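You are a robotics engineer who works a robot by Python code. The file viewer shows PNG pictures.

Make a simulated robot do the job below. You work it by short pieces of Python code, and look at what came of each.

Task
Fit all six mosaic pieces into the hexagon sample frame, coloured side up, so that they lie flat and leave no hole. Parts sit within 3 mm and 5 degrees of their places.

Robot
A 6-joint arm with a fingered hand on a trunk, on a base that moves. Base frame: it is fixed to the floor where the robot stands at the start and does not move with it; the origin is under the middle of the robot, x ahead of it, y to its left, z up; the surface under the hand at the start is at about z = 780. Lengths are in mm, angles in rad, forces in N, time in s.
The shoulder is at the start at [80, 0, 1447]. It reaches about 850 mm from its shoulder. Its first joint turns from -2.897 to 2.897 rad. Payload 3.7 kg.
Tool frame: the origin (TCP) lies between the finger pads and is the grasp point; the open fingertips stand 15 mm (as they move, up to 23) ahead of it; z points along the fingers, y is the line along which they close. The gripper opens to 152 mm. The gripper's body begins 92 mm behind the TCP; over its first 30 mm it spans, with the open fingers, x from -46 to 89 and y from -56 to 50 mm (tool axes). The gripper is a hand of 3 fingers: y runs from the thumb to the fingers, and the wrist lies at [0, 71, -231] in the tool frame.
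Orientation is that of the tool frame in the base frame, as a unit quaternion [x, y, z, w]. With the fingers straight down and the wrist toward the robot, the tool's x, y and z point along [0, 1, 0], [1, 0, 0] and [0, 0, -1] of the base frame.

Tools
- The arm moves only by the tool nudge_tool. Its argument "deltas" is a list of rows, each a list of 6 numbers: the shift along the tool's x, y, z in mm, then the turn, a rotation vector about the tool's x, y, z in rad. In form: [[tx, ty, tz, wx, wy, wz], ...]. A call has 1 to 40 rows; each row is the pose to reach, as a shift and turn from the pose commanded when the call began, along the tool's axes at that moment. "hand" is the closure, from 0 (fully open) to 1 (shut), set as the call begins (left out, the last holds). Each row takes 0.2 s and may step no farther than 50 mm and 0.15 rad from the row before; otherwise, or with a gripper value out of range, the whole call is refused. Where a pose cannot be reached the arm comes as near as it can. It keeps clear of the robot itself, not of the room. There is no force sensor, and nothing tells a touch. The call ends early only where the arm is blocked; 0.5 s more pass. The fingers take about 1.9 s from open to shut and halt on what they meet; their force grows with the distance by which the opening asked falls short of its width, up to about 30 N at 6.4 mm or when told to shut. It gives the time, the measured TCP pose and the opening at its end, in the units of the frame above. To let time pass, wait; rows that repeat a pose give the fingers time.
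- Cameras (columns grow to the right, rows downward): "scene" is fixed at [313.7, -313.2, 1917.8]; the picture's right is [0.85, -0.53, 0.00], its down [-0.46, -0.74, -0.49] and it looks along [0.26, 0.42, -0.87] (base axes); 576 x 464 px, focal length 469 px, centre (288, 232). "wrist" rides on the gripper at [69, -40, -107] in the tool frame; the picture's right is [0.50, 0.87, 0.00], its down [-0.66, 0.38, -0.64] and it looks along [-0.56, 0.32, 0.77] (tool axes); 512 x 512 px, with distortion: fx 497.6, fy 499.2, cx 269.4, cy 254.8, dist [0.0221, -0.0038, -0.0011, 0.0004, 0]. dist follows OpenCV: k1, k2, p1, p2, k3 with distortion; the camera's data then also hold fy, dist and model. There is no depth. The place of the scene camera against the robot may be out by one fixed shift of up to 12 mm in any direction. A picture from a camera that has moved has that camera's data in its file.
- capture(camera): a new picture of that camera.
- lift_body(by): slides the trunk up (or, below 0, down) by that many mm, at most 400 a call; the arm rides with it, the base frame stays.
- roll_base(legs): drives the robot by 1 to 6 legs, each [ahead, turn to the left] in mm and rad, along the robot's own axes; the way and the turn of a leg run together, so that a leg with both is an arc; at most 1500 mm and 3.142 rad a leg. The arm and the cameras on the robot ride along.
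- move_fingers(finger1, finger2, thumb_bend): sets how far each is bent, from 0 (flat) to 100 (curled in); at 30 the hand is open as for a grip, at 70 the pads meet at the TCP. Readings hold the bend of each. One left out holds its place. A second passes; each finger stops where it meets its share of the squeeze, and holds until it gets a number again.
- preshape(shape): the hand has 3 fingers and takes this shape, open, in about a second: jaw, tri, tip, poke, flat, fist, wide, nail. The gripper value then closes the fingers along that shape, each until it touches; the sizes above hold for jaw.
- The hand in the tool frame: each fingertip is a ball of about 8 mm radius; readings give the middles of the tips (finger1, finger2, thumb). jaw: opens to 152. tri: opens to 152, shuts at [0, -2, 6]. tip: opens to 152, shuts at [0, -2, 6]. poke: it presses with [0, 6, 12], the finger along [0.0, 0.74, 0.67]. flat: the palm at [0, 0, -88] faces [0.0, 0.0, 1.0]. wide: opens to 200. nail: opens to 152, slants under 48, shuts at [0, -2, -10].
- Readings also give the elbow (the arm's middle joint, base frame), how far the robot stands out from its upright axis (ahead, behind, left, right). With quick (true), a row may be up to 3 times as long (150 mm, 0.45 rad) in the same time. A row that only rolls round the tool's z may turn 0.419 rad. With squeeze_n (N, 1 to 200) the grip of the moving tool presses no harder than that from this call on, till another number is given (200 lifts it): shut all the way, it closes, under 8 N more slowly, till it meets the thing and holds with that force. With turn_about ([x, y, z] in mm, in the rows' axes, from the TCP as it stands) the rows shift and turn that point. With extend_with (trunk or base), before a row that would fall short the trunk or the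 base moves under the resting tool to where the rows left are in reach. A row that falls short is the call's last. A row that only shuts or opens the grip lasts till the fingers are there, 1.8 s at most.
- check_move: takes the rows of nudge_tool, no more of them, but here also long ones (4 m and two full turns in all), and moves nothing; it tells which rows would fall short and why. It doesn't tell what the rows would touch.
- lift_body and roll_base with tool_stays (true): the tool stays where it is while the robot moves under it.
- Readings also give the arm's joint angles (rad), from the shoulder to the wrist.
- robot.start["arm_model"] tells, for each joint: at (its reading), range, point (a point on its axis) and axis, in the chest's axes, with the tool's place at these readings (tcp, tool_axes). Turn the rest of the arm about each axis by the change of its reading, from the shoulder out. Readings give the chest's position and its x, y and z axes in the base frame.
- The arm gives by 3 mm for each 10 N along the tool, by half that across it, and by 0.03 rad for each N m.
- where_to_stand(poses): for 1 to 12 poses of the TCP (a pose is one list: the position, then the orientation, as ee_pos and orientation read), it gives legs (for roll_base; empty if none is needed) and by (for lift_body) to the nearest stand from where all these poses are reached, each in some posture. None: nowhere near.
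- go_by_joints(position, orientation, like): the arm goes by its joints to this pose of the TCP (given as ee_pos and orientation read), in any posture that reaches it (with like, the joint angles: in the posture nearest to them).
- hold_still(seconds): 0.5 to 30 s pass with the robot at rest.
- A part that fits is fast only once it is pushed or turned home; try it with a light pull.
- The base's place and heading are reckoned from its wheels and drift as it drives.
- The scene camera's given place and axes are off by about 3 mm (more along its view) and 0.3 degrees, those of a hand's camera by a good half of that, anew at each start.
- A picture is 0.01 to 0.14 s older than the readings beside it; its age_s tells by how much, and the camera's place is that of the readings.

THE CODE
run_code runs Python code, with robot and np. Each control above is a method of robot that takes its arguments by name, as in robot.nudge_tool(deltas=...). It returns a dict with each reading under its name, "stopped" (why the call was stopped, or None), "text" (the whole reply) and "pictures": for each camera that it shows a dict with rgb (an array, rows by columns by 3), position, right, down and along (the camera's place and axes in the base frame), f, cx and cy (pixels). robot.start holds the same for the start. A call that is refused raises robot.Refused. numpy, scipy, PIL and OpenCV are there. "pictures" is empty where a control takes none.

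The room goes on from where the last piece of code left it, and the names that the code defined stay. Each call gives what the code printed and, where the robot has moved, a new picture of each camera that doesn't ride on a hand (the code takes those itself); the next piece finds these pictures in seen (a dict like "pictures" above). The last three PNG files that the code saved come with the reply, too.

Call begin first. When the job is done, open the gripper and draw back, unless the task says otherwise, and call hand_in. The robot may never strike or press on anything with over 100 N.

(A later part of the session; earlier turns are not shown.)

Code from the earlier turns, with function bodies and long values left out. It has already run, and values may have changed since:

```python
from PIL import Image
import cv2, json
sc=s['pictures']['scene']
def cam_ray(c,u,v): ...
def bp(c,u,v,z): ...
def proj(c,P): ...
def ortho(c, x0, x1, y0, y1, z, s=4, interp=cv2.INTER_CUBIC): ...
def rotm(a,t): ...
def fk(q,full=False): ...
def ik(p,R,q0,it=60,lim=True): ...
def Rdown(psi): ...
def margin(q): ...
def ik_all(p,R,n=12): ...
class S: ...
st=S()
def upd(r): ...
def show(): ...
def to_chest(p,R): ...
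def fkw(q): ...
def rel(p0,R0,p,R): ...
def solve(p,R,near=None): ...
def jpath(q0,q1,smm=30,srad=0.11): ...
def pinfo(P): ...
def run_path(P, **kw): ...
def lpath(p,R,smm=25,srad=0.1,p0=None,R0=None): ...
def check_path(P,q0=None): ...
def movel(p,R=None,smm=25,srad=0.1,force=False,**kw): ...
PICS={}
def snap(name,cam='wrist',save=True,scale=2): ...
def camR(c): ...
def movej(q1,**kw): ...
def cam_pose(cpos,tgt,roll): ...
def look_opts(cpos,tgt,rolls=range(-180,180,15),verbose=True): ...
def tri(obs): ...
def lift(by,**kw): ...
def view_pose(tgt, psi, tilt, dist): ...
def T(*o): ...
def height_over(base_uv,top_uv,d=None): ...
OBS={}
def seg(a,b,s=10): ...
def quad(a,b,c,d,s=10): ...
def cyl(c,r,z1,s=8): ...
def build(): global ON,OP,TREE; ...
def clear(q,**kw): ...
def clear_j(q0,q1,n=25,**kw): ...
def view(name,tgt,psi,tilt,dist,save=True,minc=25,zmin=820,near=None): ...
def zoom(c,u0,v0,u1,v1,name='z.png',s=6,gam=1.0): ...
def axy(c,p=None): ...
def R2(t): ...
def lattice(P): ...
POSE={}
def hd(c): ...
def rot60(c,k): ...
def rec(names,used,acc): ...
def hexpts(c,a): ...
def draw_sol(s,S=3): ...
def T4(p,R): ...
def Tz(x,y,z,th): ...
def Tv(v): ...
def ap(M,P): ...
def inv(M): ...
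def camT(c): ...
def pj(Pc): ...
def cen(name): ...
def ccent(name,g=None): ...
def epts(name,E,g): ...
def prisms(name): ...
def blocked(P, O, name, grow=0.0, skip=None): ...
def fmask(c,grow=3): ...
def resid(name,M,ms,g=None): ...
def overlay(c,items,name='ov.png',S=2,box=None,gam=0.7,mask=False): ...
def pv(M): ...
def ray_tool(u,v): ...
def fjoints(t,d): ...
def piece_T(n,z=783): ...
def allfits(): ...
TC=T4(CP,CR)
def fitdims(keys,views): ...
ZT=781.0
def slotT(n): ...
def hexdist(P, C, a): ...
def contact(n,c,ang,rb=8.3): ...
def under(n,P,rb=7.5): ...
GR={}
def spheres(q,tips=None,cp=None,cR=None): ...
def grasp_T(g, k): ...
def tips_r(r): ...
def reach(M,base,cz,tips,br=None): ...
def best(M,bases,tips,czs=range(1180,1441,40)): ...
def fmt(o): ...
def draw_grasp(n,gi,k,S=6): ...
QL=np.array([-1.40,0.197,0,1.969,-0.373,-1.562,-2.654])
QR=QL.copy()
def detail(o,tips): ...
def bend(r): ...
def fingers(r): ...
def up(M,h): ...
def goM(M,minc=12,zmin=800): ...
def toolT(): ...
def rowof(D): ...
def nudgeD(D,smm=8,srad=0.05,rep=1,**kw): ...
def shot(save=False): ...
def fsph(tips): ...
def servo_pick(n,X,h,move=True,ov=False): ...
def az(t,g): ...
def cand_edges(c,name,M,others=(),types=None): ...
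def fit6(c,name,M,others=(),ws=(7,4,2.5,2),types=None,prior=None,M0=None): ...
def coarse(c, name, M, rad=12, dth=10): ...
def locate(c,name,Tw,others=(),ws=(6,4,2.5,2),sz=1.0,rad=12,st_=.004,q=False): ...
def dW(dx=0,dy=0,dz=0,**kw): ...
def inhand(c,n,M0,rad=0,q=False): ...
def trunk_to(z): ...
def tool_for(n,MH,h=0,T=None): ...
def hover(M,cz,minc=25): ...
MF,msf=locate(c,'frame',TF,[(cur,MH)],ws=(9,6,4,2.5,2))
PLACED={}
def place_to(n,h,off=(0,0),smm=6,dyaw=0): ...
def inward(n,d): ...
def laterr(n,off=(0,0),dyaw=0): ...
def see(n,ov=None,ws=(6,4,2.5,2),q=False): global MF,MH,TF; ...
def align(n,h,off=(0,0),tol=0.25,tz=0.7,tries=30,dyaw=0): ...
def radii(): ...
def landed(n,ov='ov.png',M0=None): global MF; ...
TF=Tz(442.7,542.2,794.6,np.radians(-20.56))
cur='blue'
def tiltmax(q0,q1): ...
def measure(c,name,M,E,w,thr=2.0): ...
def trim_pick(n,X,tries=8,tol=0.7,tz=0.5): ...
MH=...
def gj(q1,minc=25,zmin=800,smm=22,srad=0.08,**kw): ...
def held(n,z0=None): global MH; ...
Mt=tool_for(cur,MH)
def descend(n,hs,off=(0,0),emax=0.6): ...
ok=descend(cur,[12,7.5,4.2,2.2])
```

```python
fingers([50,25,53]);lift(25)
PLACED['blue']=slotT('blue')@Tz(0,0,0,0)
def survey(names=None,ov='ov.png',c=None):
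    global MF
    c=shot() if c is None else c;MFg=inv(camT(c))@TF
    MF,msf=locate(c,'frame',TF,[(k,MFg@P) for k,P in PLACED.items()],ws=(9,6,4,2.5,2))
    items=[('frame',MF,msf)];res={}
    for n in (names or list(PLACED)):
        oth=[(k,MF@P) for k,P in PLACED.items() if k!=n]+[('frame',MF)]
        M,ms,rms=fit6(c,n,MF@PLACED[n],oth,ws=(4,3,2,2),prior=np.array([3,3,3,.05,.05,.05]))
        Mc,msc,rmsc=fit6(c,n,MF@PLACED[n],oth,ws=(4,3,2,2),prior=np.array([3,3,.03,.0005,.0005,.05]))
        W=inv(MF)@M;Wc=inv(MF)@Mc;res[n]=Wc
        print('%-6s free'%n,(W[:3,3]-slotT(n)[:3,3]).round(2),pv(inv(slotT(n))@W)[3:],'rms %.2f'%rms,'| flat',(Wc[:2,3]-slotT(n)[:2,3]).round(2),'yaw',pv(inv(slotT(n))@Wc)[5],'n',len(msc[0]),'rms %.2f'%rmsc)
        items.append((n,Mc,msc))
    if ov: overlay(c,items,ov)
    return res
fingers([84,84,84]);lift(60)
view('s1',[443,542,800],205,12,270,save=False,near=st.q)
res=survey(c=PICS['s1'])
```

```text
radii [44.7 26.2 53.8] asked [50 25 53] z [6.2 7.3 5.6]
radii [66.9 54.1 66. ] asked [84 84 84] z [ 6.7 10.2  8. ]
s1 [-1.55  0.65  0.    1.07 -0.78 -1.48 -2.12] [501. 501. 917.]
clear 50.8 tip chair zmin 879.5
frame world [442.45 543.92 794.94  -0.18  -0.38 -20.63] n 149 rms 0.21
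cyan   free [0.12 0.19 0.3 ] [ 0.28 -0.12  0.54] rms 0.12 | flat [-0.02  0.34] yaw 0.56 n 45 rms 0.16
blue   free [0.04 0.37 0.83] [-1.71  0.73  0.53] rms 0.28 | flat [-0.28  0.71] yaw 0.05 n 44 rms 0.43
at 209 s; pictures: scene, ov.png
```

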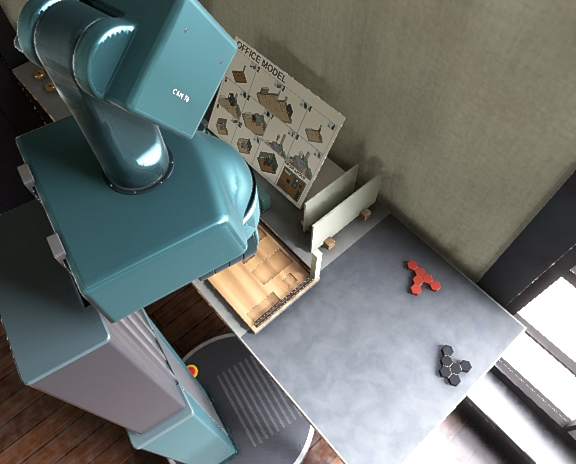

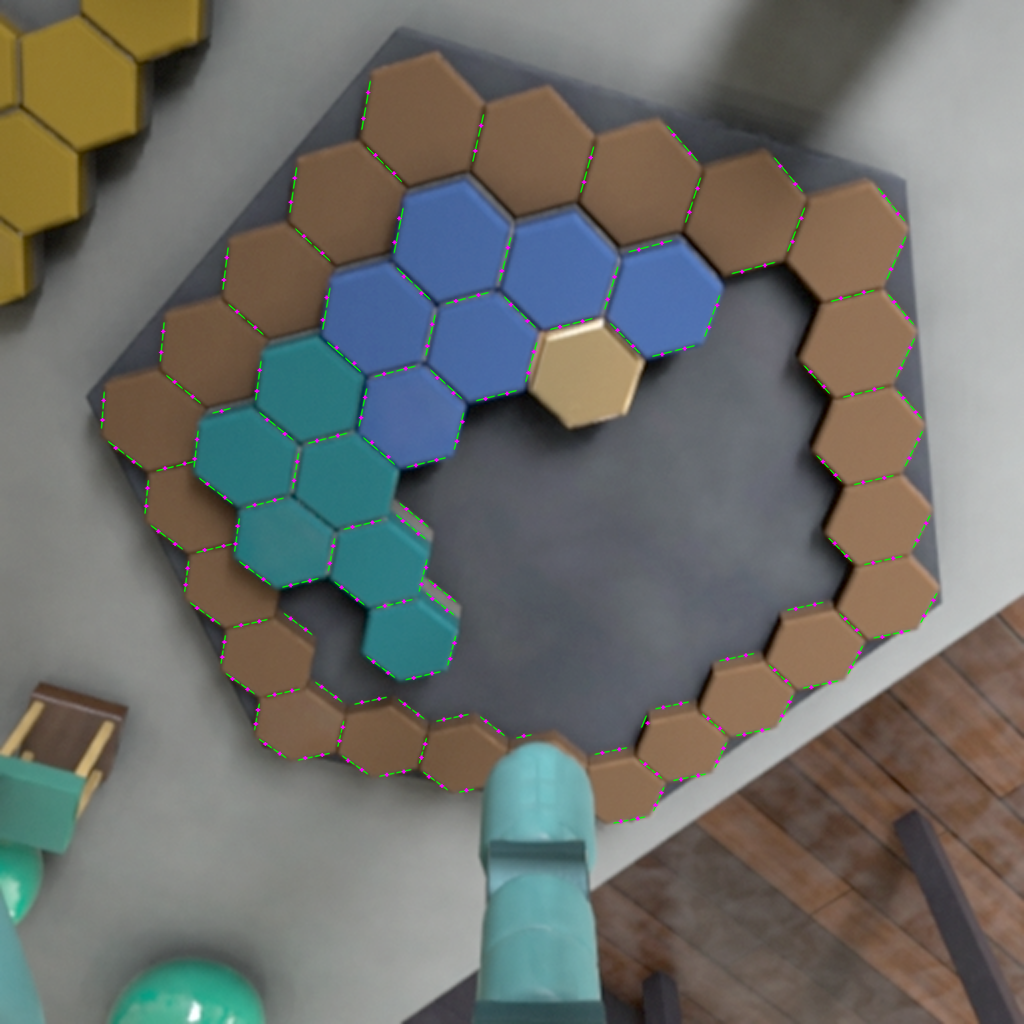

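```python
view('s2',[485,530,805],165,0,215,save=False,near=st.q,minc=15,zmin=825)
res=survey(c=PICS['s2'],ov='ov.png')
view('s3',[485,530,805],240,0,215,save=False,near=st.q,minc=15,zmin=825)
res=survey(c=PICS['s3'],ov='ov2.png')
```

```text
s2 [-1.48  0.64  0.    0.93 -0.69 -1.68 -1.44] [500. 474. 863.]
clear 17.7 tip minilamp zmin 847.7
frame world [444.44 543.05 795.44  -0.24  -0.18 -20.65] n 113 rms 0.34
cyan   free [-0.07  0.5  -0.12] [ 0.2  -0.26  0.5 ] rms 0.15 | flat [0.01 0.38] yaw 0.31 n 45 rms 0.17
blue   free [0.05 0.25 0.72] [-0.47  0.11  0.03] rms 0.13 | flat [-0.29  0.78] yaw -0.1 n 42 rms 0.19
s3 [-1.32  0.6   0.    1.01 -0.21 -0.94 -2.81] [543. 530. 863.]
clear 6.3 tip chair zmin 824.7
Traceback (most recent call last):
  File "code62", line 4, in <module>
    view('s3',[485,530,805],240,0,215,save=False,near=st.q,minc=15,zmin=825)
    ~~~~^^^^^^^^^^^^^^^^^^^^^^^^^^^^^^^^^^^^^^^^^^^^^^^^^^^^^^^^^^^^^^^^^^^^
  File "code21", line 7, in view
    gj(q,minc,zmin);upd(robot.hold_still(seconds=0.5))
    ~~^^^^^^^^^^^^^
  File "code57", line 4, in gj
    if c[0]<minc or z<zmin: raise Exception('too close')
                            ^^^^^^^^^^^^^^^^^^^^^^^^^^^^
Exception: too close
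at 212 s; pictures: scene, ov.png
```

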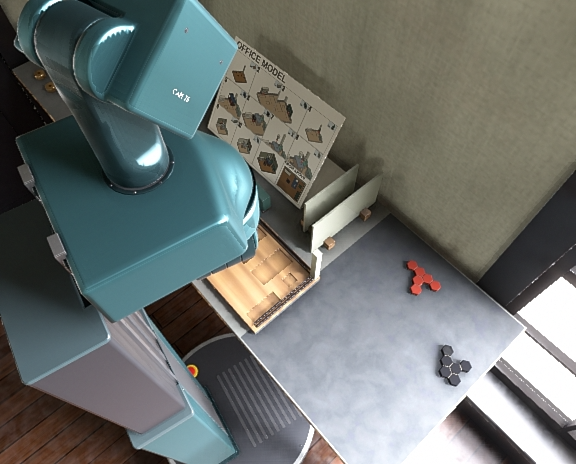

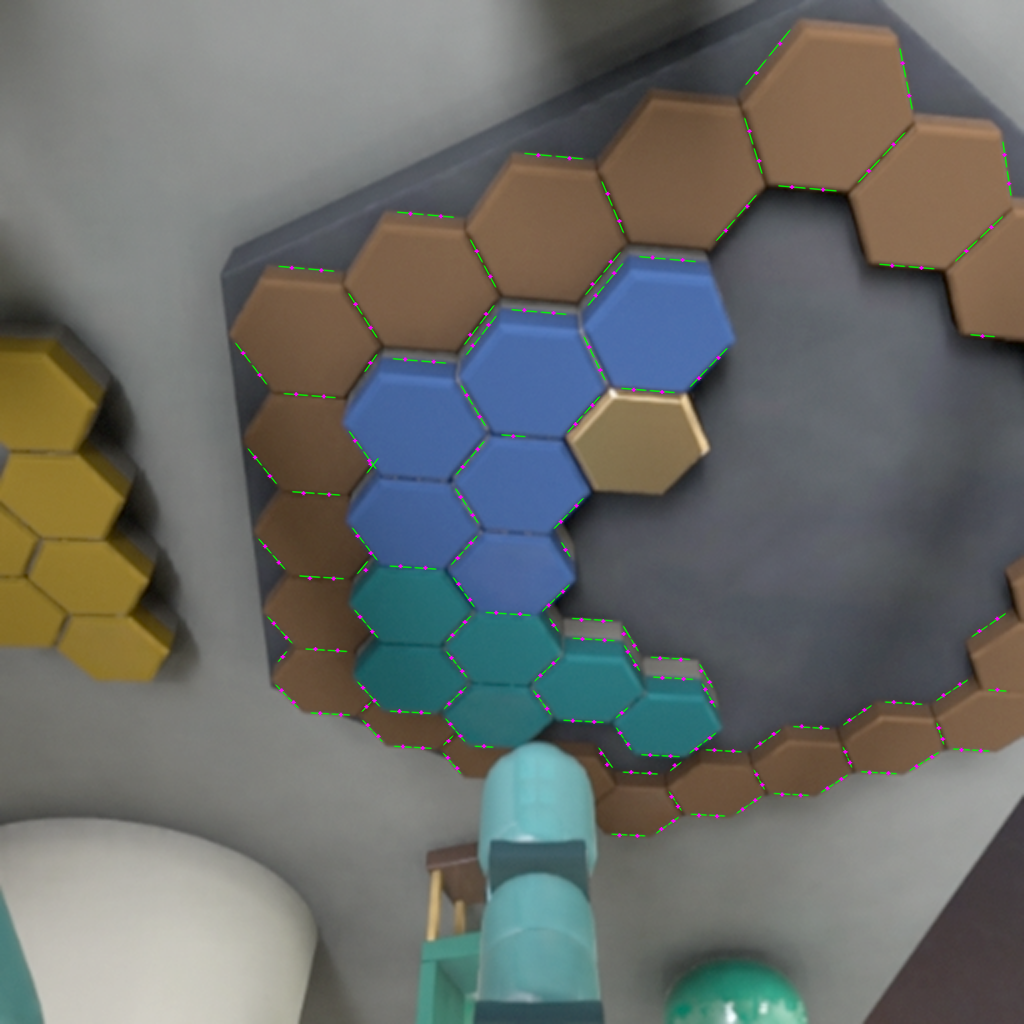

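```python
PLACED.update({k:v for k,v in res.items()})
f0=PICS['f0'];print('other table legs',[bp(f0,u/2,v/2,0).round() for u,v in((541,600),(757,955),(292,680))])
lift(60);fingers([45,45,45]);trunk_to(1470);gj(QL);gj(QR,45)
for base in ((106,620,np.pi/2),(106,660,np.pi/2),(80,720,np.pi/2),(60,780,np.pi/2),(130,560,np.pi/2)):
  print(base)
  for gi in (0,1,2):
    for k in range(3):
        X,r=grasp_T(GR['green'][gi],k);a=best(piece_T('green',ZT)@X,[base],tips_r(r+5),range(1220,1461,40))
        if a and a['m']>0.15:
            b=best(TF@slotT('green')@X,[base],tips_r(r),range(1220,1461,40));b2=best(TF@slotT('green')@X,[(306,0,0)],tips_r(r))
            print('  ',gi,k,'PICK',fmt(a)[:42],'| here',fmt(b)[:42],'| main',fmt(b2)[:42])
```

```text
other table legs [array([-597.,  645.,    0.]), array([-1873.,   435.,     0.]), array([-686., 1117.,    0.])]
radii [60.5 64.3 66.3] asked [45 45 45] z [10.3 10.  10.6]
clear 101.6 tip minilamp zmin 935.1
clear 86.8 finger backwall zmin 1012.4
(106, 620, 1.5707963267948966)
   0 0 PICK rp  122 m 0.72 el 0.76 cl  25 cz 1340 base | here rp   61 m 0.23 el 1.06 cl 100 cz 1460 base | main -
   0 1 PICK rp -117 m 0.64 el 0.93 cl  32 cz 1300 base | here - | main -
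   2 2 PICK rp   62 m 0.28 el 0.32 cl  49 cz 1300 base | here rp   -2 m 0.02 el 0.94 cl  65 cz 1460 base | main rp -108 m 0.50 el 0.54 cl  65 cz 1180 base
(106, 660, 1.5707963267948966)
   0 0 PICK rp  125 m 0.72 el 0.76 cl  27 cz 1380 base | here rp   67 m 0.30 el 1.00 cl 100 cz 1460 base | main -
   0 1 PICK rp -114 m 0.67 el 0.89 cl  32 cz 1340 base | here rp -172 m 0.10 el 1.45 cl 100 cz 1460 base | main -
   1 2 PICK rp   65 m 0.30 el 0.39 cl  53 cz 1300 base | here rp    7 m 0.12 el 0.71 cl  73 cz 1460 base | main rp -107 m 0.46 el 0.76 cl  73 cz 1220 base
   2 2 PICK rp   66 m 0.31 el 0.50 cl  45 cz 1340 base | here rp    3 m 0.06 el 0.84 cl  65 cz 1460 base | main rp -108 m 0.50 el 0.54 cl  65 cz 1180 base
(80, 720, 1.5707963267948966)
   0 0 PICK rp  133 m 0.53 el 0.56 cl  33 cz 1420 base | here rp   73 m 0.50 el 0.61 cl 100 cz 1460 base | main -
   0 1 PICK rp -106 m 0.58 el 0.89 cl  32 cz 1340 base | here rp -166 m 0.28 el 1.24 cl 100 cz 1460 base | main -
   1 0 PICK rp -166 m 0.30 el 0.82 cl  31 cz 1420 base | here rp  133 m 0.59 el 1.65 cl 100 cz 1340 base | main -
   1 2 PICK rp   73 m 0.23 el 0.71 cl  29 cz 1300 base | here rp   13 m 0.15 el 0.48 cl  73 cz 1420 base | main rp -107 m 0.46 el 0.76 cl  73 cz 1220 base
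   2 0 PICK rp -166 m 0.42 el 0.69 cl  51 cz 1460 base | here rp  130 m 0.55 el 1.71 cl  81 cz 1340 base | main -
   2 2 PICK rp   73 m 0.28 el 0.75 cl  30 cz 1340 base | here rp   10 m 0.03 el 0.72 cl  65 cz 1420 base | main rp -108 m 0.50 el 0.54 cl  65 cz 1180 base
(60, 780, 1.5707963267948966)
   0 0 PICK rp  140 m 0.69 el 0.72 cl  28 cz 1420 base | here rp   78 m 0.32 el 0.84 cl 100 cz 1380 base | main -
   0 1 PICK rp  -99 m 0.51 el 0.87 cl  32 cz 1340 base | here rp -161 m 0.46 el 0.96 cl 100 cz 1460 base | main -
   1 0 PICK rp -159 m 0.51 el 0.85 cl  31 cz 1420 base | here rp  138 m 0.58 el 1.58 cl 100 cz 1300 base | main -
   1 2 PICK rp   80 m 0.41 el 0.59 cl  44 cz 1340 base | here - | main rp -107 m 0.46 el 0.76 cl  73 cz 1220 base
   2 0 PICK rp -158 m 0.67 el 0.71 cl  51 cz 1460 base | here rp  135 m 0.53 el 1.65 cl  81 cz 1300 base | main -
   2 2 PICK rp   81 m 0.49 el 0.58 cl  45 cz 1380 base | here rp   15 m 0.11 el 0.41 cl  65 cz 1380 base | main rp -108 m 0.50 el 0.54 cl  65 cz 1180 base
(130, 560, 1.5707963267948966)
   0 0 PICK rp  115 m 0.64 el 0.68 cl  26 cz 1300 base | here rp   51 m 0.11 el 1.22 cl 100 cz 1460 base | main -
   0 1 PICK rp -124 m 0.75 el 0.79 cl  32 cz 1300 base | here rp  171 m 0.14 el 1.61 cl 100 cz 1460 base | main -
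at 226 s; pictures: scene
```

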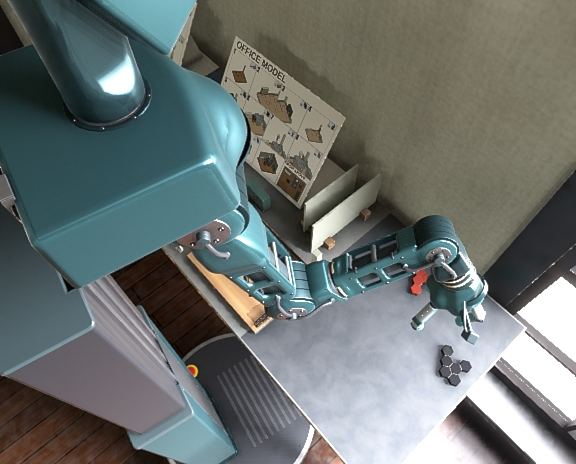

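```python
upd(robot.roll_base(legs=[[-226,0]]));show()
upd(robot.roll_base(legs=[[0,np.pi/2-st.base[2]]]));show()
q=st.q.copy();q[0]=1.0;gj(q);show()
```

```text
t 228.4 p [ 510.9 -194.2 1030.8] psi 122.8 z [-0.001 -0.002 -1.   ] q [ 0.4    0.202  0.     1.965 -0.375 -1.564 -2.656] chest [  80.5   -2.9 1468.8] base [81.2   -2.2    0.003] w 65.0 bend [50.0, 50.0, 50.0]
t 232.6 p [ 277.3  425.8 1029.5] psi -148.0 z [ 0.005 -0.003 -1.   ] q [ 0.398  0.202  0.     1.965 -0.375 -1.562 -2.655] chest [  80.8   -2.8 1468.8] base [81.7   -0.4    1.561] w 65.0 bend [50.0, 50.0, 50.0]
clear 179.3 tip chair zmin 1013.0
t 235.2 p [ 441.1  253.2 1028.3] psi 177.7 z [ 0.001 -0.004 -1.   ] q [ 1.     0.202  0.     1.962 -0.375 -1.56  -2.658] chest [  81.7   -3.6 1469.2] base [81.7  -0.4   1.56] w 65.0 bend [50.0, 50.0, 50.0]
at 235 s; pictures: scene
```

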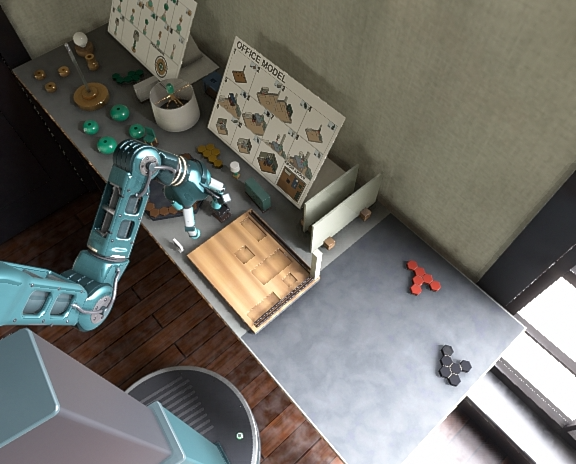

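```python
q=st.q.copy();q[0]=1.35;gj(q)
upd(robot.roll_base(legs=[[0,0.012],[330,0]]));show()
fingers([70,70,70]);upd(robot.hold_still(seconds=1))
c=shot();MFg=inv(camT(c))@TF
ms=measure(c,'frame',MFg,cand_edges(c,'frame',MFg),1)
MF,msf=locate(c,'frame',TF,[(k,MFg@P) for k,P in PLACED.items()],ws=(12,9,6,4,2.5,2));overlay(c,[('frame',MF,msf)]);
```

```text
clear 108.9 tip post zmin 1012.5
t 239.5 p [ 477.   455.5 1027.8] psi 158.4 z [ 0.002 -0.006 -1.   ] q [ 1.353  0.202  0.     1.965 -0.374 -1.56  -2.655] chest [  79.1  328.2 1468.6] base [ 82.6   323.1     1.579] w 65.0 bend [50.0, 50.0, 50.0]
radii [69.4 69.3 70.4] asked [70 70 70] z [5.7 5.9 6.5]
frame world [437.59 535.91 795.21   0.22   0.5  -21.73] n 41 rms 0.48
at 242 s; pictures: scene, ov.png
```

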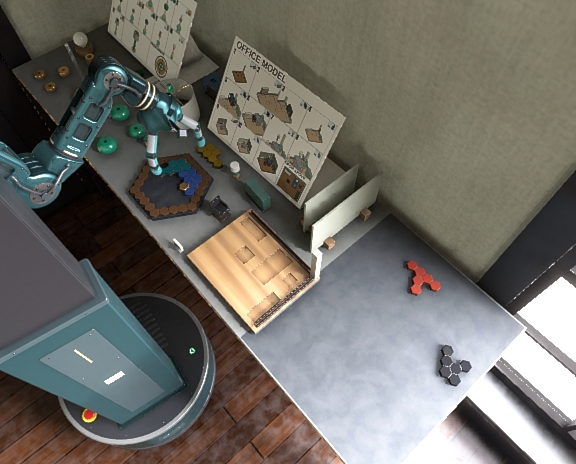

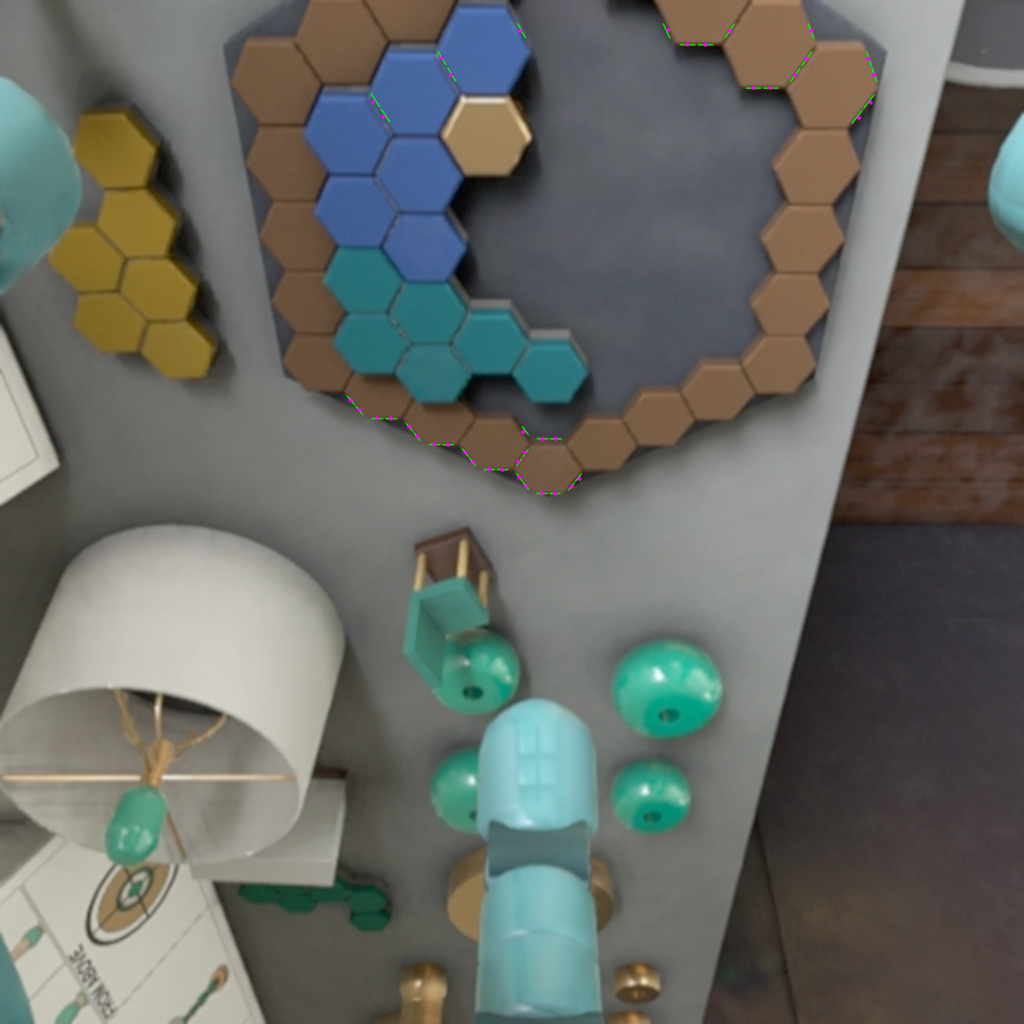

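```python
def coarse_frame(c,M,rad=45,dth=6):
    s=1.5;half=130+rad;ax=(np.arange(int(2*half*s))+.5)/s-half;X,Y=np.meshgrid(ax,ax)
    Pc=ap(M,np.stack([X,Y,np.full_like(X,4.)],-1));uv=pj(Pc).astype(np.float32)
    if 'fm' not in c: c['fm']=fmask(c,2)
    im=cv2.remap(c['rgb'].astype(np.float32),uv[...,0],uv[...,1],cv2.INTER_LINEAR)
    val=cv2.remap((1-c['fm']).astype(np.float32),uv[...,0],uv[...,1],cv2.INTER_NEAREST)*(Pc[...,2]>20)*(np.abs(Pc[...,:2]).max(-1)<0.7*Pc[...,2])
    L=im.mean(2)+8;f=(((im[...,0]-im[...,2])/L>0.3)&((im[...,0]-im[...,1])/L>0.22)).astype(np.float32);f=((f-0.4)*val).astype(np.float32);b=None
    for th in np.radians(np.arange(-dth,dth+.1,0.5)):
        t=np.zeros((int(260*s),int(260*s)),np.float32);C=ccent('frame')[:,:2]
        for a,v in ((18,-1),(13,1)):
            for cc in C: cv2.fillConvexPoly(t,(((hexpts(cc,a)@R2(th).T+130)*s-.5)*16).round().astype(np.int32),v,cv2.LINE_8,4)
        r=cv2.matchTemplate(f,t,cv2.TM_CCORR);_,mx,_,loc=cv2.minMaxLoc(r)
        if b is None or mx>b[0]: b=(mx,loc[0]/s-rad,loc[1]/s-rad,th)
    return M@Tz(b[1],b[2],0,b[3])
def reregister(c,ov='ov.png'):
    global TF
    M=coarse_frame(c,inv(camT(c))@TF);Tw=camT(c)@M
    MF,msf=locate(c,'frame',Tw,[(k,M@P) for k,P in PLACED.items()],ws=(6,4,2.5,2),sz=2)
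    if ov: overlay(c,[('frame',MF,msf)],ov)
    W=camT(c)@MF;Tn=Tz(W[0,3],W[1,3],W[2,3],np.arctan2(W[1,0],W[0,0]))
    return Tn
def apply_reg(Tn):
    global TF
    D=Tn@inv(TF);D[2,3]=0;dth=np.arctan2(D[1,0],D[0,0]);print('shift at frame',(Tn[:3,3]-TF[:3,3]).round(1),'turn',np.degrees(dth).round(2))
    for k in OBS: OBS[k]=ap(D,OBS[k])
    for k in POSE: POSE[k]=np.r_[ap(D,[*POSE[k][:2],0])[:2],POSE[k][2]+dth]
    TF=Tn;build()
Tn=reregister(c)
```

```text
frame world [461.23 526.51 793.78  -0.23  -0.13 -22.11] n 148 rms 0.29
at 242 s; pictures: ov.png
```

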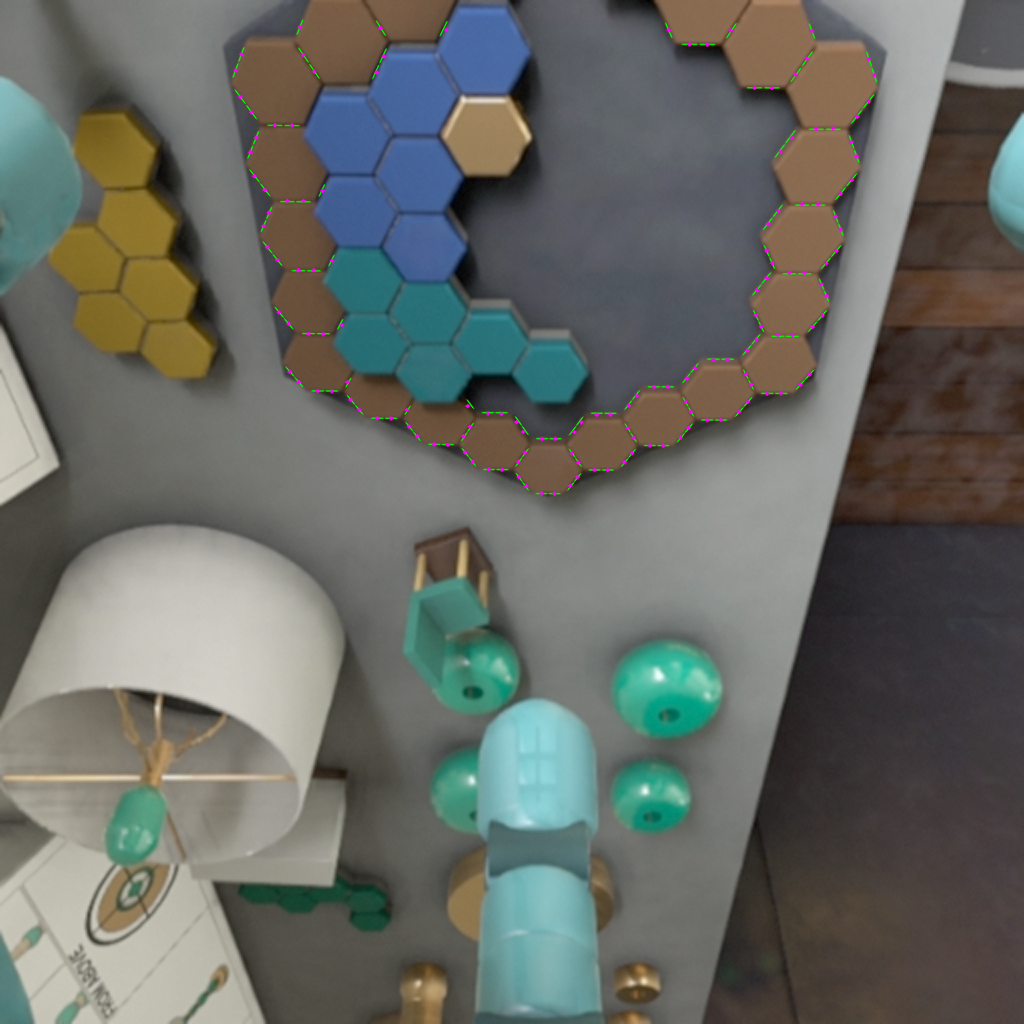

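```python
TF0=TF.copy();apply_reg(Tn);cA=c
upd(robot.roll_base(legs=[[150,0]]));cB=snap('g0',save=False)
upd(robot.roll_base(legs=[[130,0]]));cC=snap('g1');show();print(clear(st.q))
Image.fromarray((255*(cC['rgb']/255.)**0.7).astype(np.uint8)).resize((1024,1024),Image.BICUBIC).save('g1.png')
Image.fromarray((255*(cB['rgb']/255.)**0.7).astype(np.uint8)).resize((1024,1024),Image.BICUBIC).save('g0.png')
```

```text
shift at frame [ 18.5 -15.7  -0.8] turn -1.55
t 244.8 p [ 474.8  724.4 1029. ] psi 158.2 z [-0.001  0.002 -1.   ] q [ 1.354  0.202  0.     1.965 -0.372 -1.56  -2.656] chest [  78.5  594.6 1468.5] base [ 78.   598.7    1.58] w 107.8 bend [37.0, 37.0, 38.0]
(np.float64(115.3), 'tip', np.str_('shade'), np.float64(1013.6))
at 245 s; pictures: scene, g1.png, g0.png
```

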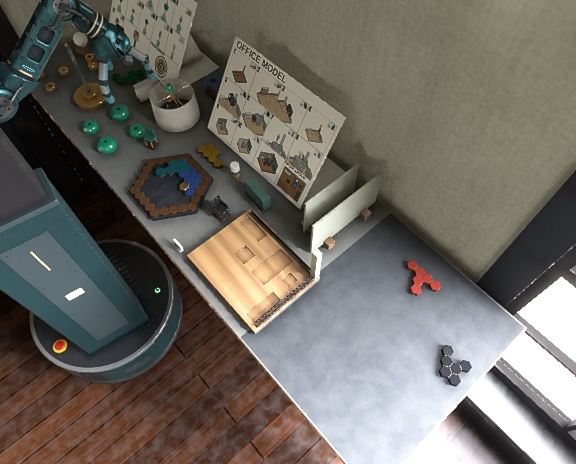

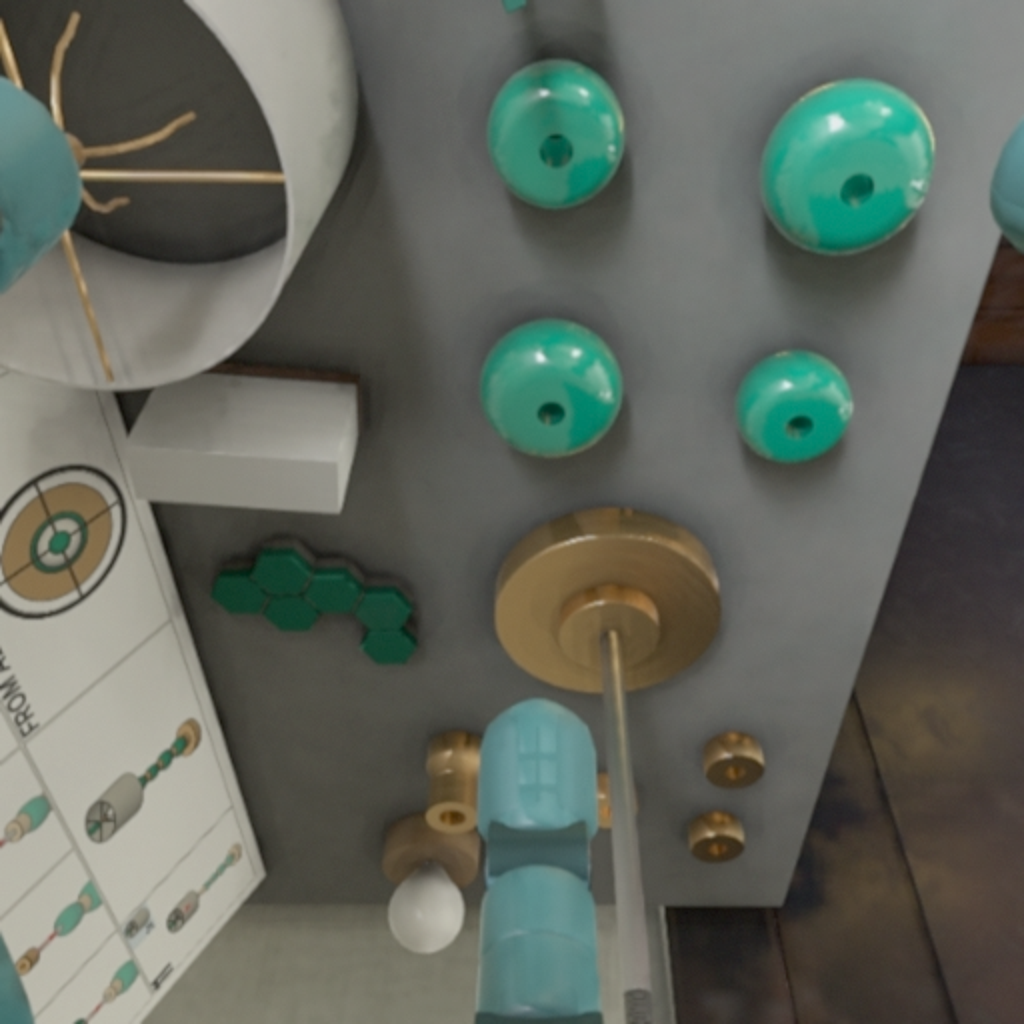

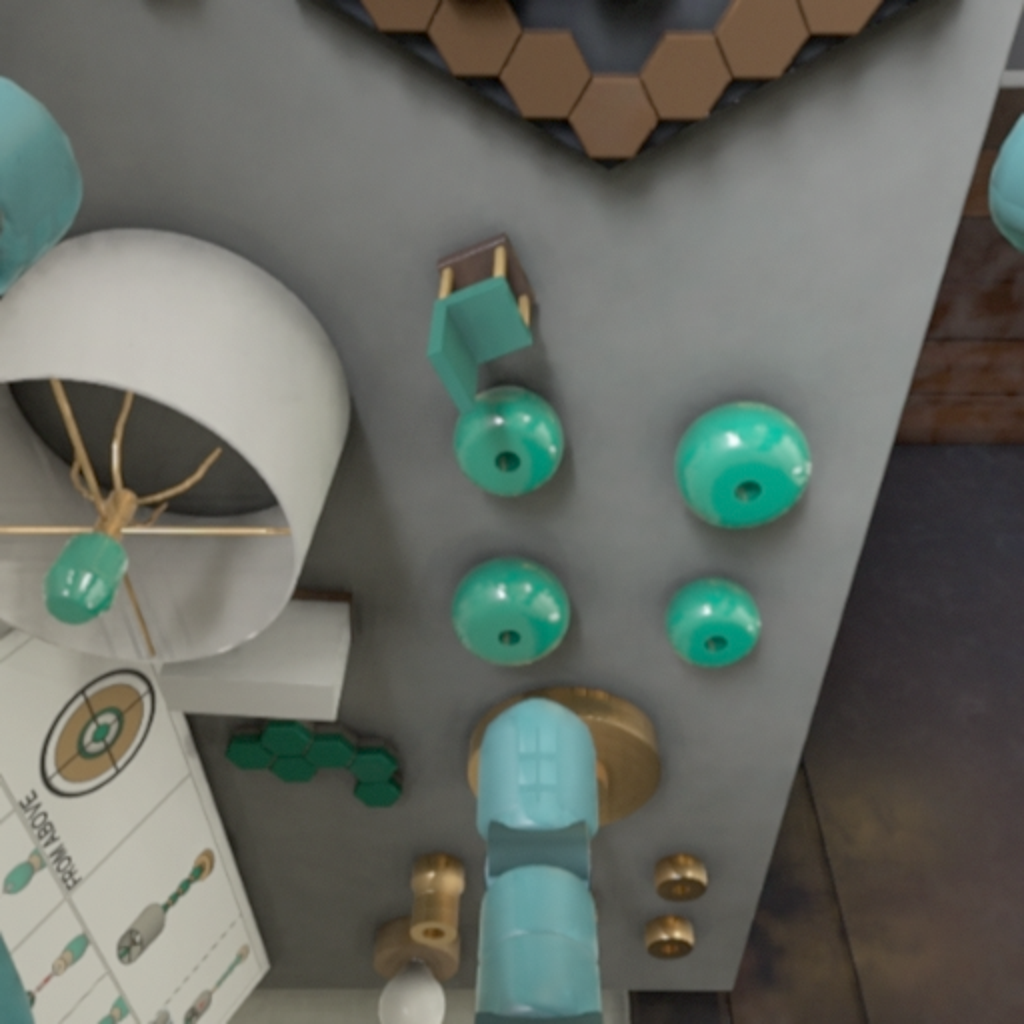

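```python
PICS['gA']=cA
M,ms=locate(cC,'green',piece_T('green',ZT),rad=30);W=camT(cC)@M;overlay(cC,[('green',M,ms)],'ov.png',6,(80,240,240,360))
M2,ms2=locate(cB,'green',W,rad=15)
POSE['green']=np.array([W[0,3],W[1,3],np.arctan2(W[1,0],W[0,0])])
print('box top corners');b1=T(('g1',341,513),('g0',334,719),('gA',335,885));b2=T(('g1',336,462),('g0',332,680));b3=T(('g1',137,498),('g0',170,712))
print('box foot',bp(cC,360/2,376/2,781).round(),bp(cC,360/2,432/2,781).round(),bp(cC,215/2,365/2,781).round())
print('brass');T(('g1',452,817),('g0',434,932));T(('g1',427,912),('g0',412,1002))
print('finial');T(('g0',80,590),('gA',132,835))
print('shade rim');T(('g1',283,177),('g0',288,531),('gA',293,777))
rb=bp(cC,612/2,632/2,812);print('rod foot',rb,[ (z,(proj(cC,[rb[0],rb[1],z])*2).round()) for z in (900,950,975,1000)])
print('sign2 foot',bp(cC,266/2,875/2,781).round(),bp(cC,115/2,395/2,781).round())
print('lamp base',bp(cC,608/2,615/2,800).round(),bp(cC,497/2,615/2,800).round())
print('logo');T(('g1',61,541),('g0',99,733),('gA',135,887))
print(OBS['sign2'][[0,-1]],OBS['rod'][0],OBS['shade'][0])
```

```text
green world [ 543.45 1008.6   780.66    0.      0.12  -20.49] n 37 rms 0.17
green world [ 543.11 1009.03  780.66    0.      0.2   -20.31] n 32 rms 0.24
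box top corners
[526.7 903.8 841.9] [array([ 0.4, -0.3]), array([0.8, 0.4]), array([-1. , -0.2])]
[530.4 886.8 832.5] [array([ 0.3, -0. ]), array([-0.3, -0. ])]
[602.  904.5 845.5] [array([ 0.8, -0.1]), array([-0.7,  0.1])]
box foot [529. 881. 781.] [528. 910. 781.] [588. 884. 781.]
brass
[ 464.6 1129.5  826. ] [array([0.4, 0. ]), array([-0.4, -0.1])]
[ 470.7 1255.5  814.7] [array([-0.1, -0. ]), array([ 0.1, -0. ])]
finial
[603.4 770.3 900.2] [array([ 0., -0.]), array([-0.,  0.])]
shade rim
[541.  760.3 871.9] [array([-1.3, -0.3]), array([-0.1,  0.3]), array([ 0.8, -0.2])]
rod foot [402.634 986.161 812.   ] [(900, array([624., 792.])), (950, array([633., 910.])), (975, array([638., 979.])), (1000, array([ 644., 1056.]))]
sign2 foot [ 580. 1286.  781.] [631. 906. 781.]
lamp base [404. 987. 800.] [457. 995. 800.]
logo
[643.8 949.  827.7] [array([-0.5,  0.1]), array([ 0.7, -0.4]), array([-0.3,  0.2])]
[[ 578.852 1277.404  780.   ]
 [ 774.702  935.989 1048.   ]] [ 411.753 1016.822  780.   ] [661.879 758.972 780.   ]
at 245 s; pictures: ov.png
```

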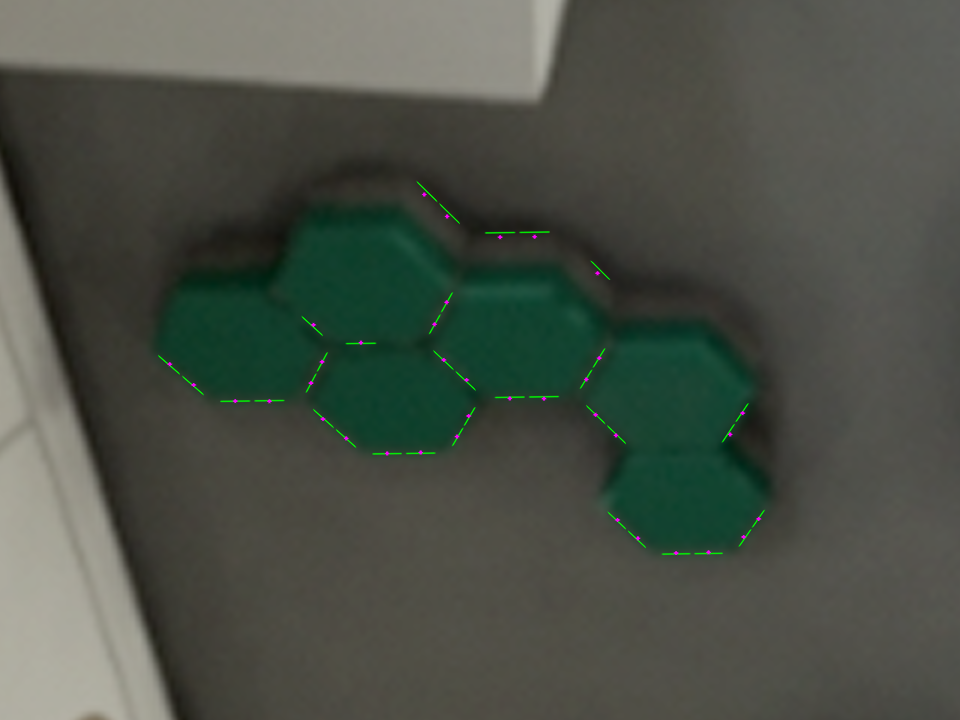

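```python
D0=TF0@inv(TF);ro=ap(D0,[402.6,986.2,800])
print('rod top',min(((np.linalg.norm((bp(sc,66,44,z)+[4,5,0]-ro)[:2]).round(1),z) for z in range(900,1100,2))))
OBS['rod']=np.vstack([cyl((403,986),7,1012),cyl((404,987),55,803),cyl((403,986),22,815)])
OBS['box']=np.vstack([quad([524,879,z],[606,882,z],[606,914,z],[524,912,z],6) for z in (800,815,830,848)])
OBS['brass']=cyl((465,1130),16,828);OBS['bulb']=cyl((471,1255),30,845)
OBS['shade']=np.vstack([cyl((600,765),66,875),cyl((603,770),10,915)])
OBS['sign2']=quad([580,1286,781],[631,906,781],[770,925,1048],[719,1305,1048])
OBS['leftwall']=quad([-300,1290,780],[800,1440,780],[800,1440,1500],[-300,1290,1500],25)
for i,(u,v) in enumerate(((556,135),(848,167),(551,388),(795,406))): OBS['ball%d'%i]=cyl(bp(cC,u/2,v/2,800)[:2],27,822)
build()
for by in (600,660,720,760):
  base=(78-(by-600)*0.009,by,1.58);print(base)
  for gi in (0,1,2):
    for k in range(3):
        X,r=grasp_T(GR['green'][gi],k);a=best(piece_T('green',ZT)@X,[base],tips_r(r+5),range(1220,1461,40))
        if a and a['m']>0.15:
            b=best(TF@slotT('green')@X,[base],tips_r(r),range(1220,1461,40))
            print('  ',gi,k,'PICK',fmt(a)[:42],'| here',fmt(b)[:42],'|',detail(a,tips_r(r+5)))
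```

```text
rod top (np.float64(4.2), 1000)
(78.0, 600, 1.58)
   0 0 PICK rp  124 m 0.60 el 0.64 cl -15 cz 1260 base | here rp   56 m 0.33 el 0.70 cl  99 cz 1460 base | upper:rod 99 fore:rod -15 wrist:rod 51 palm:sign2 63 cam:box 40 finger:sign2 13 tip:sign2 9
   0 1 PICK rp -115 m 0.59 el 0.71 cl  27 cz 1220 base | here - | upper:rod 110 fore:rod 58 wrist:sign2 74 palm:sign2 63 cam:sign2 27 finger:sign2 13 tip:sign2 9
(77.46, 660, 1.58)
   0 0 PICK rp  129 m 0.54 el 0.58 cl  -1 cz 1340 base | here rp   64 m 0.46 el 0.50 cl  99 cz 1460 base | upper:rod 110 fore:rod -1 wrist:rod 51 palm:sign2 63 cam:box 40 finger:sign2 13 tip:sign2 9
   0 1 PICK rp -110 m 0.53 el 0.83 cl  27 cz 1260 base | here rp -175 m 0.00 el 1.26 cl  99 cz 1460 base | upper:rod 94 fore:rod 46 wrist:sign2 75 palm:sign2 63 cam:sign2 27 finger:sign2 13 tip:sign2 9
   1 0 PICK rp -170 m 0.19 el 0.59 cl  22 cz 1380 base | here rp  124 m 0.51 el 1.62 cl  99 cz 1340 base | upper:rod 142 fore:rod 22 wrist:rod 47 palm:sign2 63 cam:sign2 25 finger:box 23 tip:sign2 29
   2 0 PICK rp -169 m 0.28 el 0.49 cl  22 cz 1420 base | here rp  121 m 0.58 el 1.52 cl  81 cz 1380 base | upper:rod 170 fore:rod 22 wrist:rod 33 palm:box 59 cam:sign2 45 finger:box 20 tip:rod 25
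   2 2 PICK rp   70 m 0.23 el 0.49 cl   0 cz 1260 base | here rp    1 m 0.04 el 0.70 cl  64 cz 1420 base | upper:rod 65 fore:rod 0 wrist:box 74 palm:box 59 cam:rod 53 finger:box 20 tip:rod 25
(76.92, 720, 1.58)
   0 0 PICK rp  135 m 0.63 el 0.66 cl   2 cz 1380 base | here rp   71 m 0.39 el 0.68 cl  99 cz 1420 base | upper:rod 113 fore:rod 2 wrist:rod 51 palm:sign2 63 cam:box 40 finger:sign2 13 tip:sign2 9
   0 1 PICK rp -104 m 0.50 el 0.54 cl  27 cz 1340 base | here rp -168 m 0.24 el 1.11 cl  99 cz 1460 base | upper:rod 103 fore:rod 53 wrist:sign2 75 palm:sign2 63 cam:sign2 27 finger:sign2 13 tip:sign2 9
   1 0 PICK rp -164 m 0.45 el 0.48 cl  24 cz 1420 base | here rp  131 m 0.62 el 1.53 cl  99 cz 1340 base | upper:rod 146 fore:rod 24 wrist:rod 47 palm:sign2 63 cam:sign2 25 finger:box 23 tip:sign2 29
   1 2 PICK rp   75 m 0.23 el 0.63 cl  -4 cz 1260 base | here rp   11 m 0.06 el 0.50 cl  73 cz 1380 base | upper:rod 37 fore:rod -4 wrist:sign2 74 palm:sign2 63 cam:box 61 finger:box 23 tip:sign2 29
   2 0 PICK rp -163 m 0.40 el 0.79 cl  14 cz 1420 base | here rp  128 m 0.57 el 1.59 cl  81 cz 1340 base | upper:rod 154 fore:rod 14 wrist:rod 33 palm:box 59 cam:sign2 45 finger:box 20 tip:rod 25
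   2 2 PICK rp   76 m 0.25 el 0.73 cl  -6 cz 1300 base | here - | upper:rod 60 fore:rod -6 wrist:box 74 palm:box 59 cam:rod 53 finger:box 20 tip:rod 25
(76.56, 760, 1.58)
   0 0 PICK rp  139 m 0.41 el 0.44 cl  17 cz 1420 base | here rp   75 m 0.31 el 0.81 cl  99 cz 1380 base | upper:rod 132 fore:rod 17 wrist:rod 51 palm:sign2 63 cam:box 40 finger:sign2 13 tip:sign2 9
   0 1 PICK rp -100 m 0.59 el 0.68 cl  27 cz 1340 base | here rp -164 m 0.39 el 0.97 cl  99 cz 1460 base | upper:rod 85 fore:rod 39 wrist:sign2 74 palm:sign2 63 cam:sign2 27 finger:sign2 13 tip:sign2 9
   1 0 PICK rp -160 m 0.53 el 0.67 cl  16 cz 1420 base | here rp  135 m 0.56 el 1.57 cl  99 cz 1300 base | upper:rod 134 fore:rod 16 wrist:rod 47 palm:sign2 63 cam:sign2 25 finger:box 23 tip:sign2 29
   1 2 PICK rp   79 m 0.32 el 0.64 cl   8 cz 1300 base | here - | upper:rod 49 fore:rod 8 wrist:sign2 75 palm:sign2 63 cam:box 61 finger:box 23 tip:sign2 29
   2 0 PICK rp -159 m 0.44 el 0.47 cl  20 cz 1460 base | here rp  133 m 0.52 el 1.64 cl  81 cz 1300 base | upper:rod 164 fore:rod 20 wrist:rod 33 palm:box 59 cam:sign2 45 finger:box 20 tip:rod 25
   2 2 PICK rp   80 m 0.37 el 0.68 cl   8 cz 1340 base | here rp   13 m 0.15 el 0.34 cl  64 cz 1380 base | upper:rod 73 fore:rod 8 wrist:box 74 palm:box 59 cam:rod 54 finger:box 20 tip:rod 25
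at 245 s; pictures: none, as the robot has not moved
```

```python
cur='green';GX,GRr=grasp_T(GR[cur][0],1);print(GRr)
fingers(GRr+3.5);upd(robot.hold_still(seconds=0.5))
Mg=piece_T(cur,ZT)@GX
MIR=np.array([1,1,1,1,-1,1,-1.])
qa=QL.copy();qa[0]=2.0;qm=np.array([2.0,0.25,0,1.7,0,-1.95,0]);qb=qa*MIR
o=reach(up(Mg,40),st.base,1240,st.tips);print(fmt(o),o['q'],detail(o,st.tips))
qc=o['q'].copy();qc[0]=1.7
seq=[st.q,qa,qm,qb,qc,o['q']]
for a,b in zip(seq,seq[1:]): print(clear_j(a,b),fkw(b)[0].round())
for cz in (1400,1340,1300,1270,1240,1200):
    print(cz,detail(dict(o,cz=cz),st.tips))
```

```text
[46.6 46.6 20.6]
radii [50.6 51.2 33. ] asked [50.1 50.1 24.1] z [5.9 6.2 6.7]
rp -115 m 0.53 el 0.78 cl  46 cz 1240 base [78.0, 598.8, 1.58] [ 1.083  0.936  0.     0.784  0.657 -1.478  1.921] upper:rod 116 fore:rod 69 wrist:sign2 93 palm:sign2 82 cam:sign2 46 finger:sign2 33 tip:sign2 27
((np.float64(142.1), 'tip', np.str_('shade')), np.float64(1012.4)) [ 423.  479. 1028.]
((np.float64(155.2), 'tip', np.str_('chair')), np.float64(958.9)) [506. 486. 989.]
((np.float64(155.2), 'tip', np.str_('chair')), np.float64(958.9)) [ 456.  552. 1028.]
((np.float64(86.4), 'cam', np.str_('backwall')), np.float64(1007.5)) [ 666.  673. 1068.]
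((np.float64(80.2), 'cam', np.str_('backwall')), np.float64(1052.7)) [ 561. 1013. 1068.]
1400 upper:rod 210 fore:rod 189 wrist:rod 145 palm:rod 132 cam:sign2 120 finger:rod 89 tip:rod 96
1340 upper:rod 166 fore:rod 137 wrist:rod 114 palm:rod 106 cam:sign2 93 finger:sign2 79 tip:sign2 74
1300 upper:rod 142 fore:rod 106 wrist:rod 104 palm:rod 100 cam:sign2 74 finger:sign2 60 tip:sign2 55
1270 upper:rod 127 fore:rod 86 wrist:rod 102 palm:sign2 96 cam:sign2 60 finger:sign2 46 tip:sign2 41
1240 upper:rod 116 fore:rod 69 wrist:sign2 93 palm:sign2 82 cam:sign2 46 finger:sign2 33 tip:sign2 27
1200 upper:rod 108 fore:rod 57 wrist:sign2 75 palm:sign2 63 cam:sign2 27 finger:sign2 14 tip:sign2 9
at 246 s; pictures: scene
```

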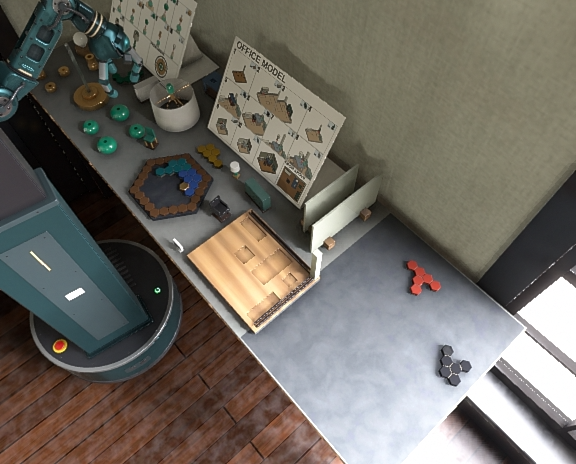

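```python
for q in seq[1:]: gj(q,60)
trunk_to(1280);show()
c=shot();M,ms=locate(c,cur,piece_T(cur,ZT),rad=15);overlay(c,[(cur,M,ms)],gam=0.55);
```

```text
clear 142.1 tip shade zmin 1012.4
clear 155.2 tip chair zmin 959.0
clear 155.0 tip chair zmin 958.4
clear 86.6 cam backwall zmin 1006.6
clear 81.1 cam backwall zmin 1052.7
t 273.3 p [ 560.2 1015.6  878.9] psi -80.6 z [ 0.002 -0.002 -1.   ] q [ 1.077  0.939  0.     0.773  0.653 -1.47   1.92 ] chest [  78.3  599.  1281.4] base [ 78.   598.8    1.58] w 52.3 bend [48.0, 48.0, 61.0]
green world [ 539.24 1006.48  781.56   -0.05   -0.01  -20.46] n 28 rms 0.13
at 273 s; pictures: scene, ov.png
```

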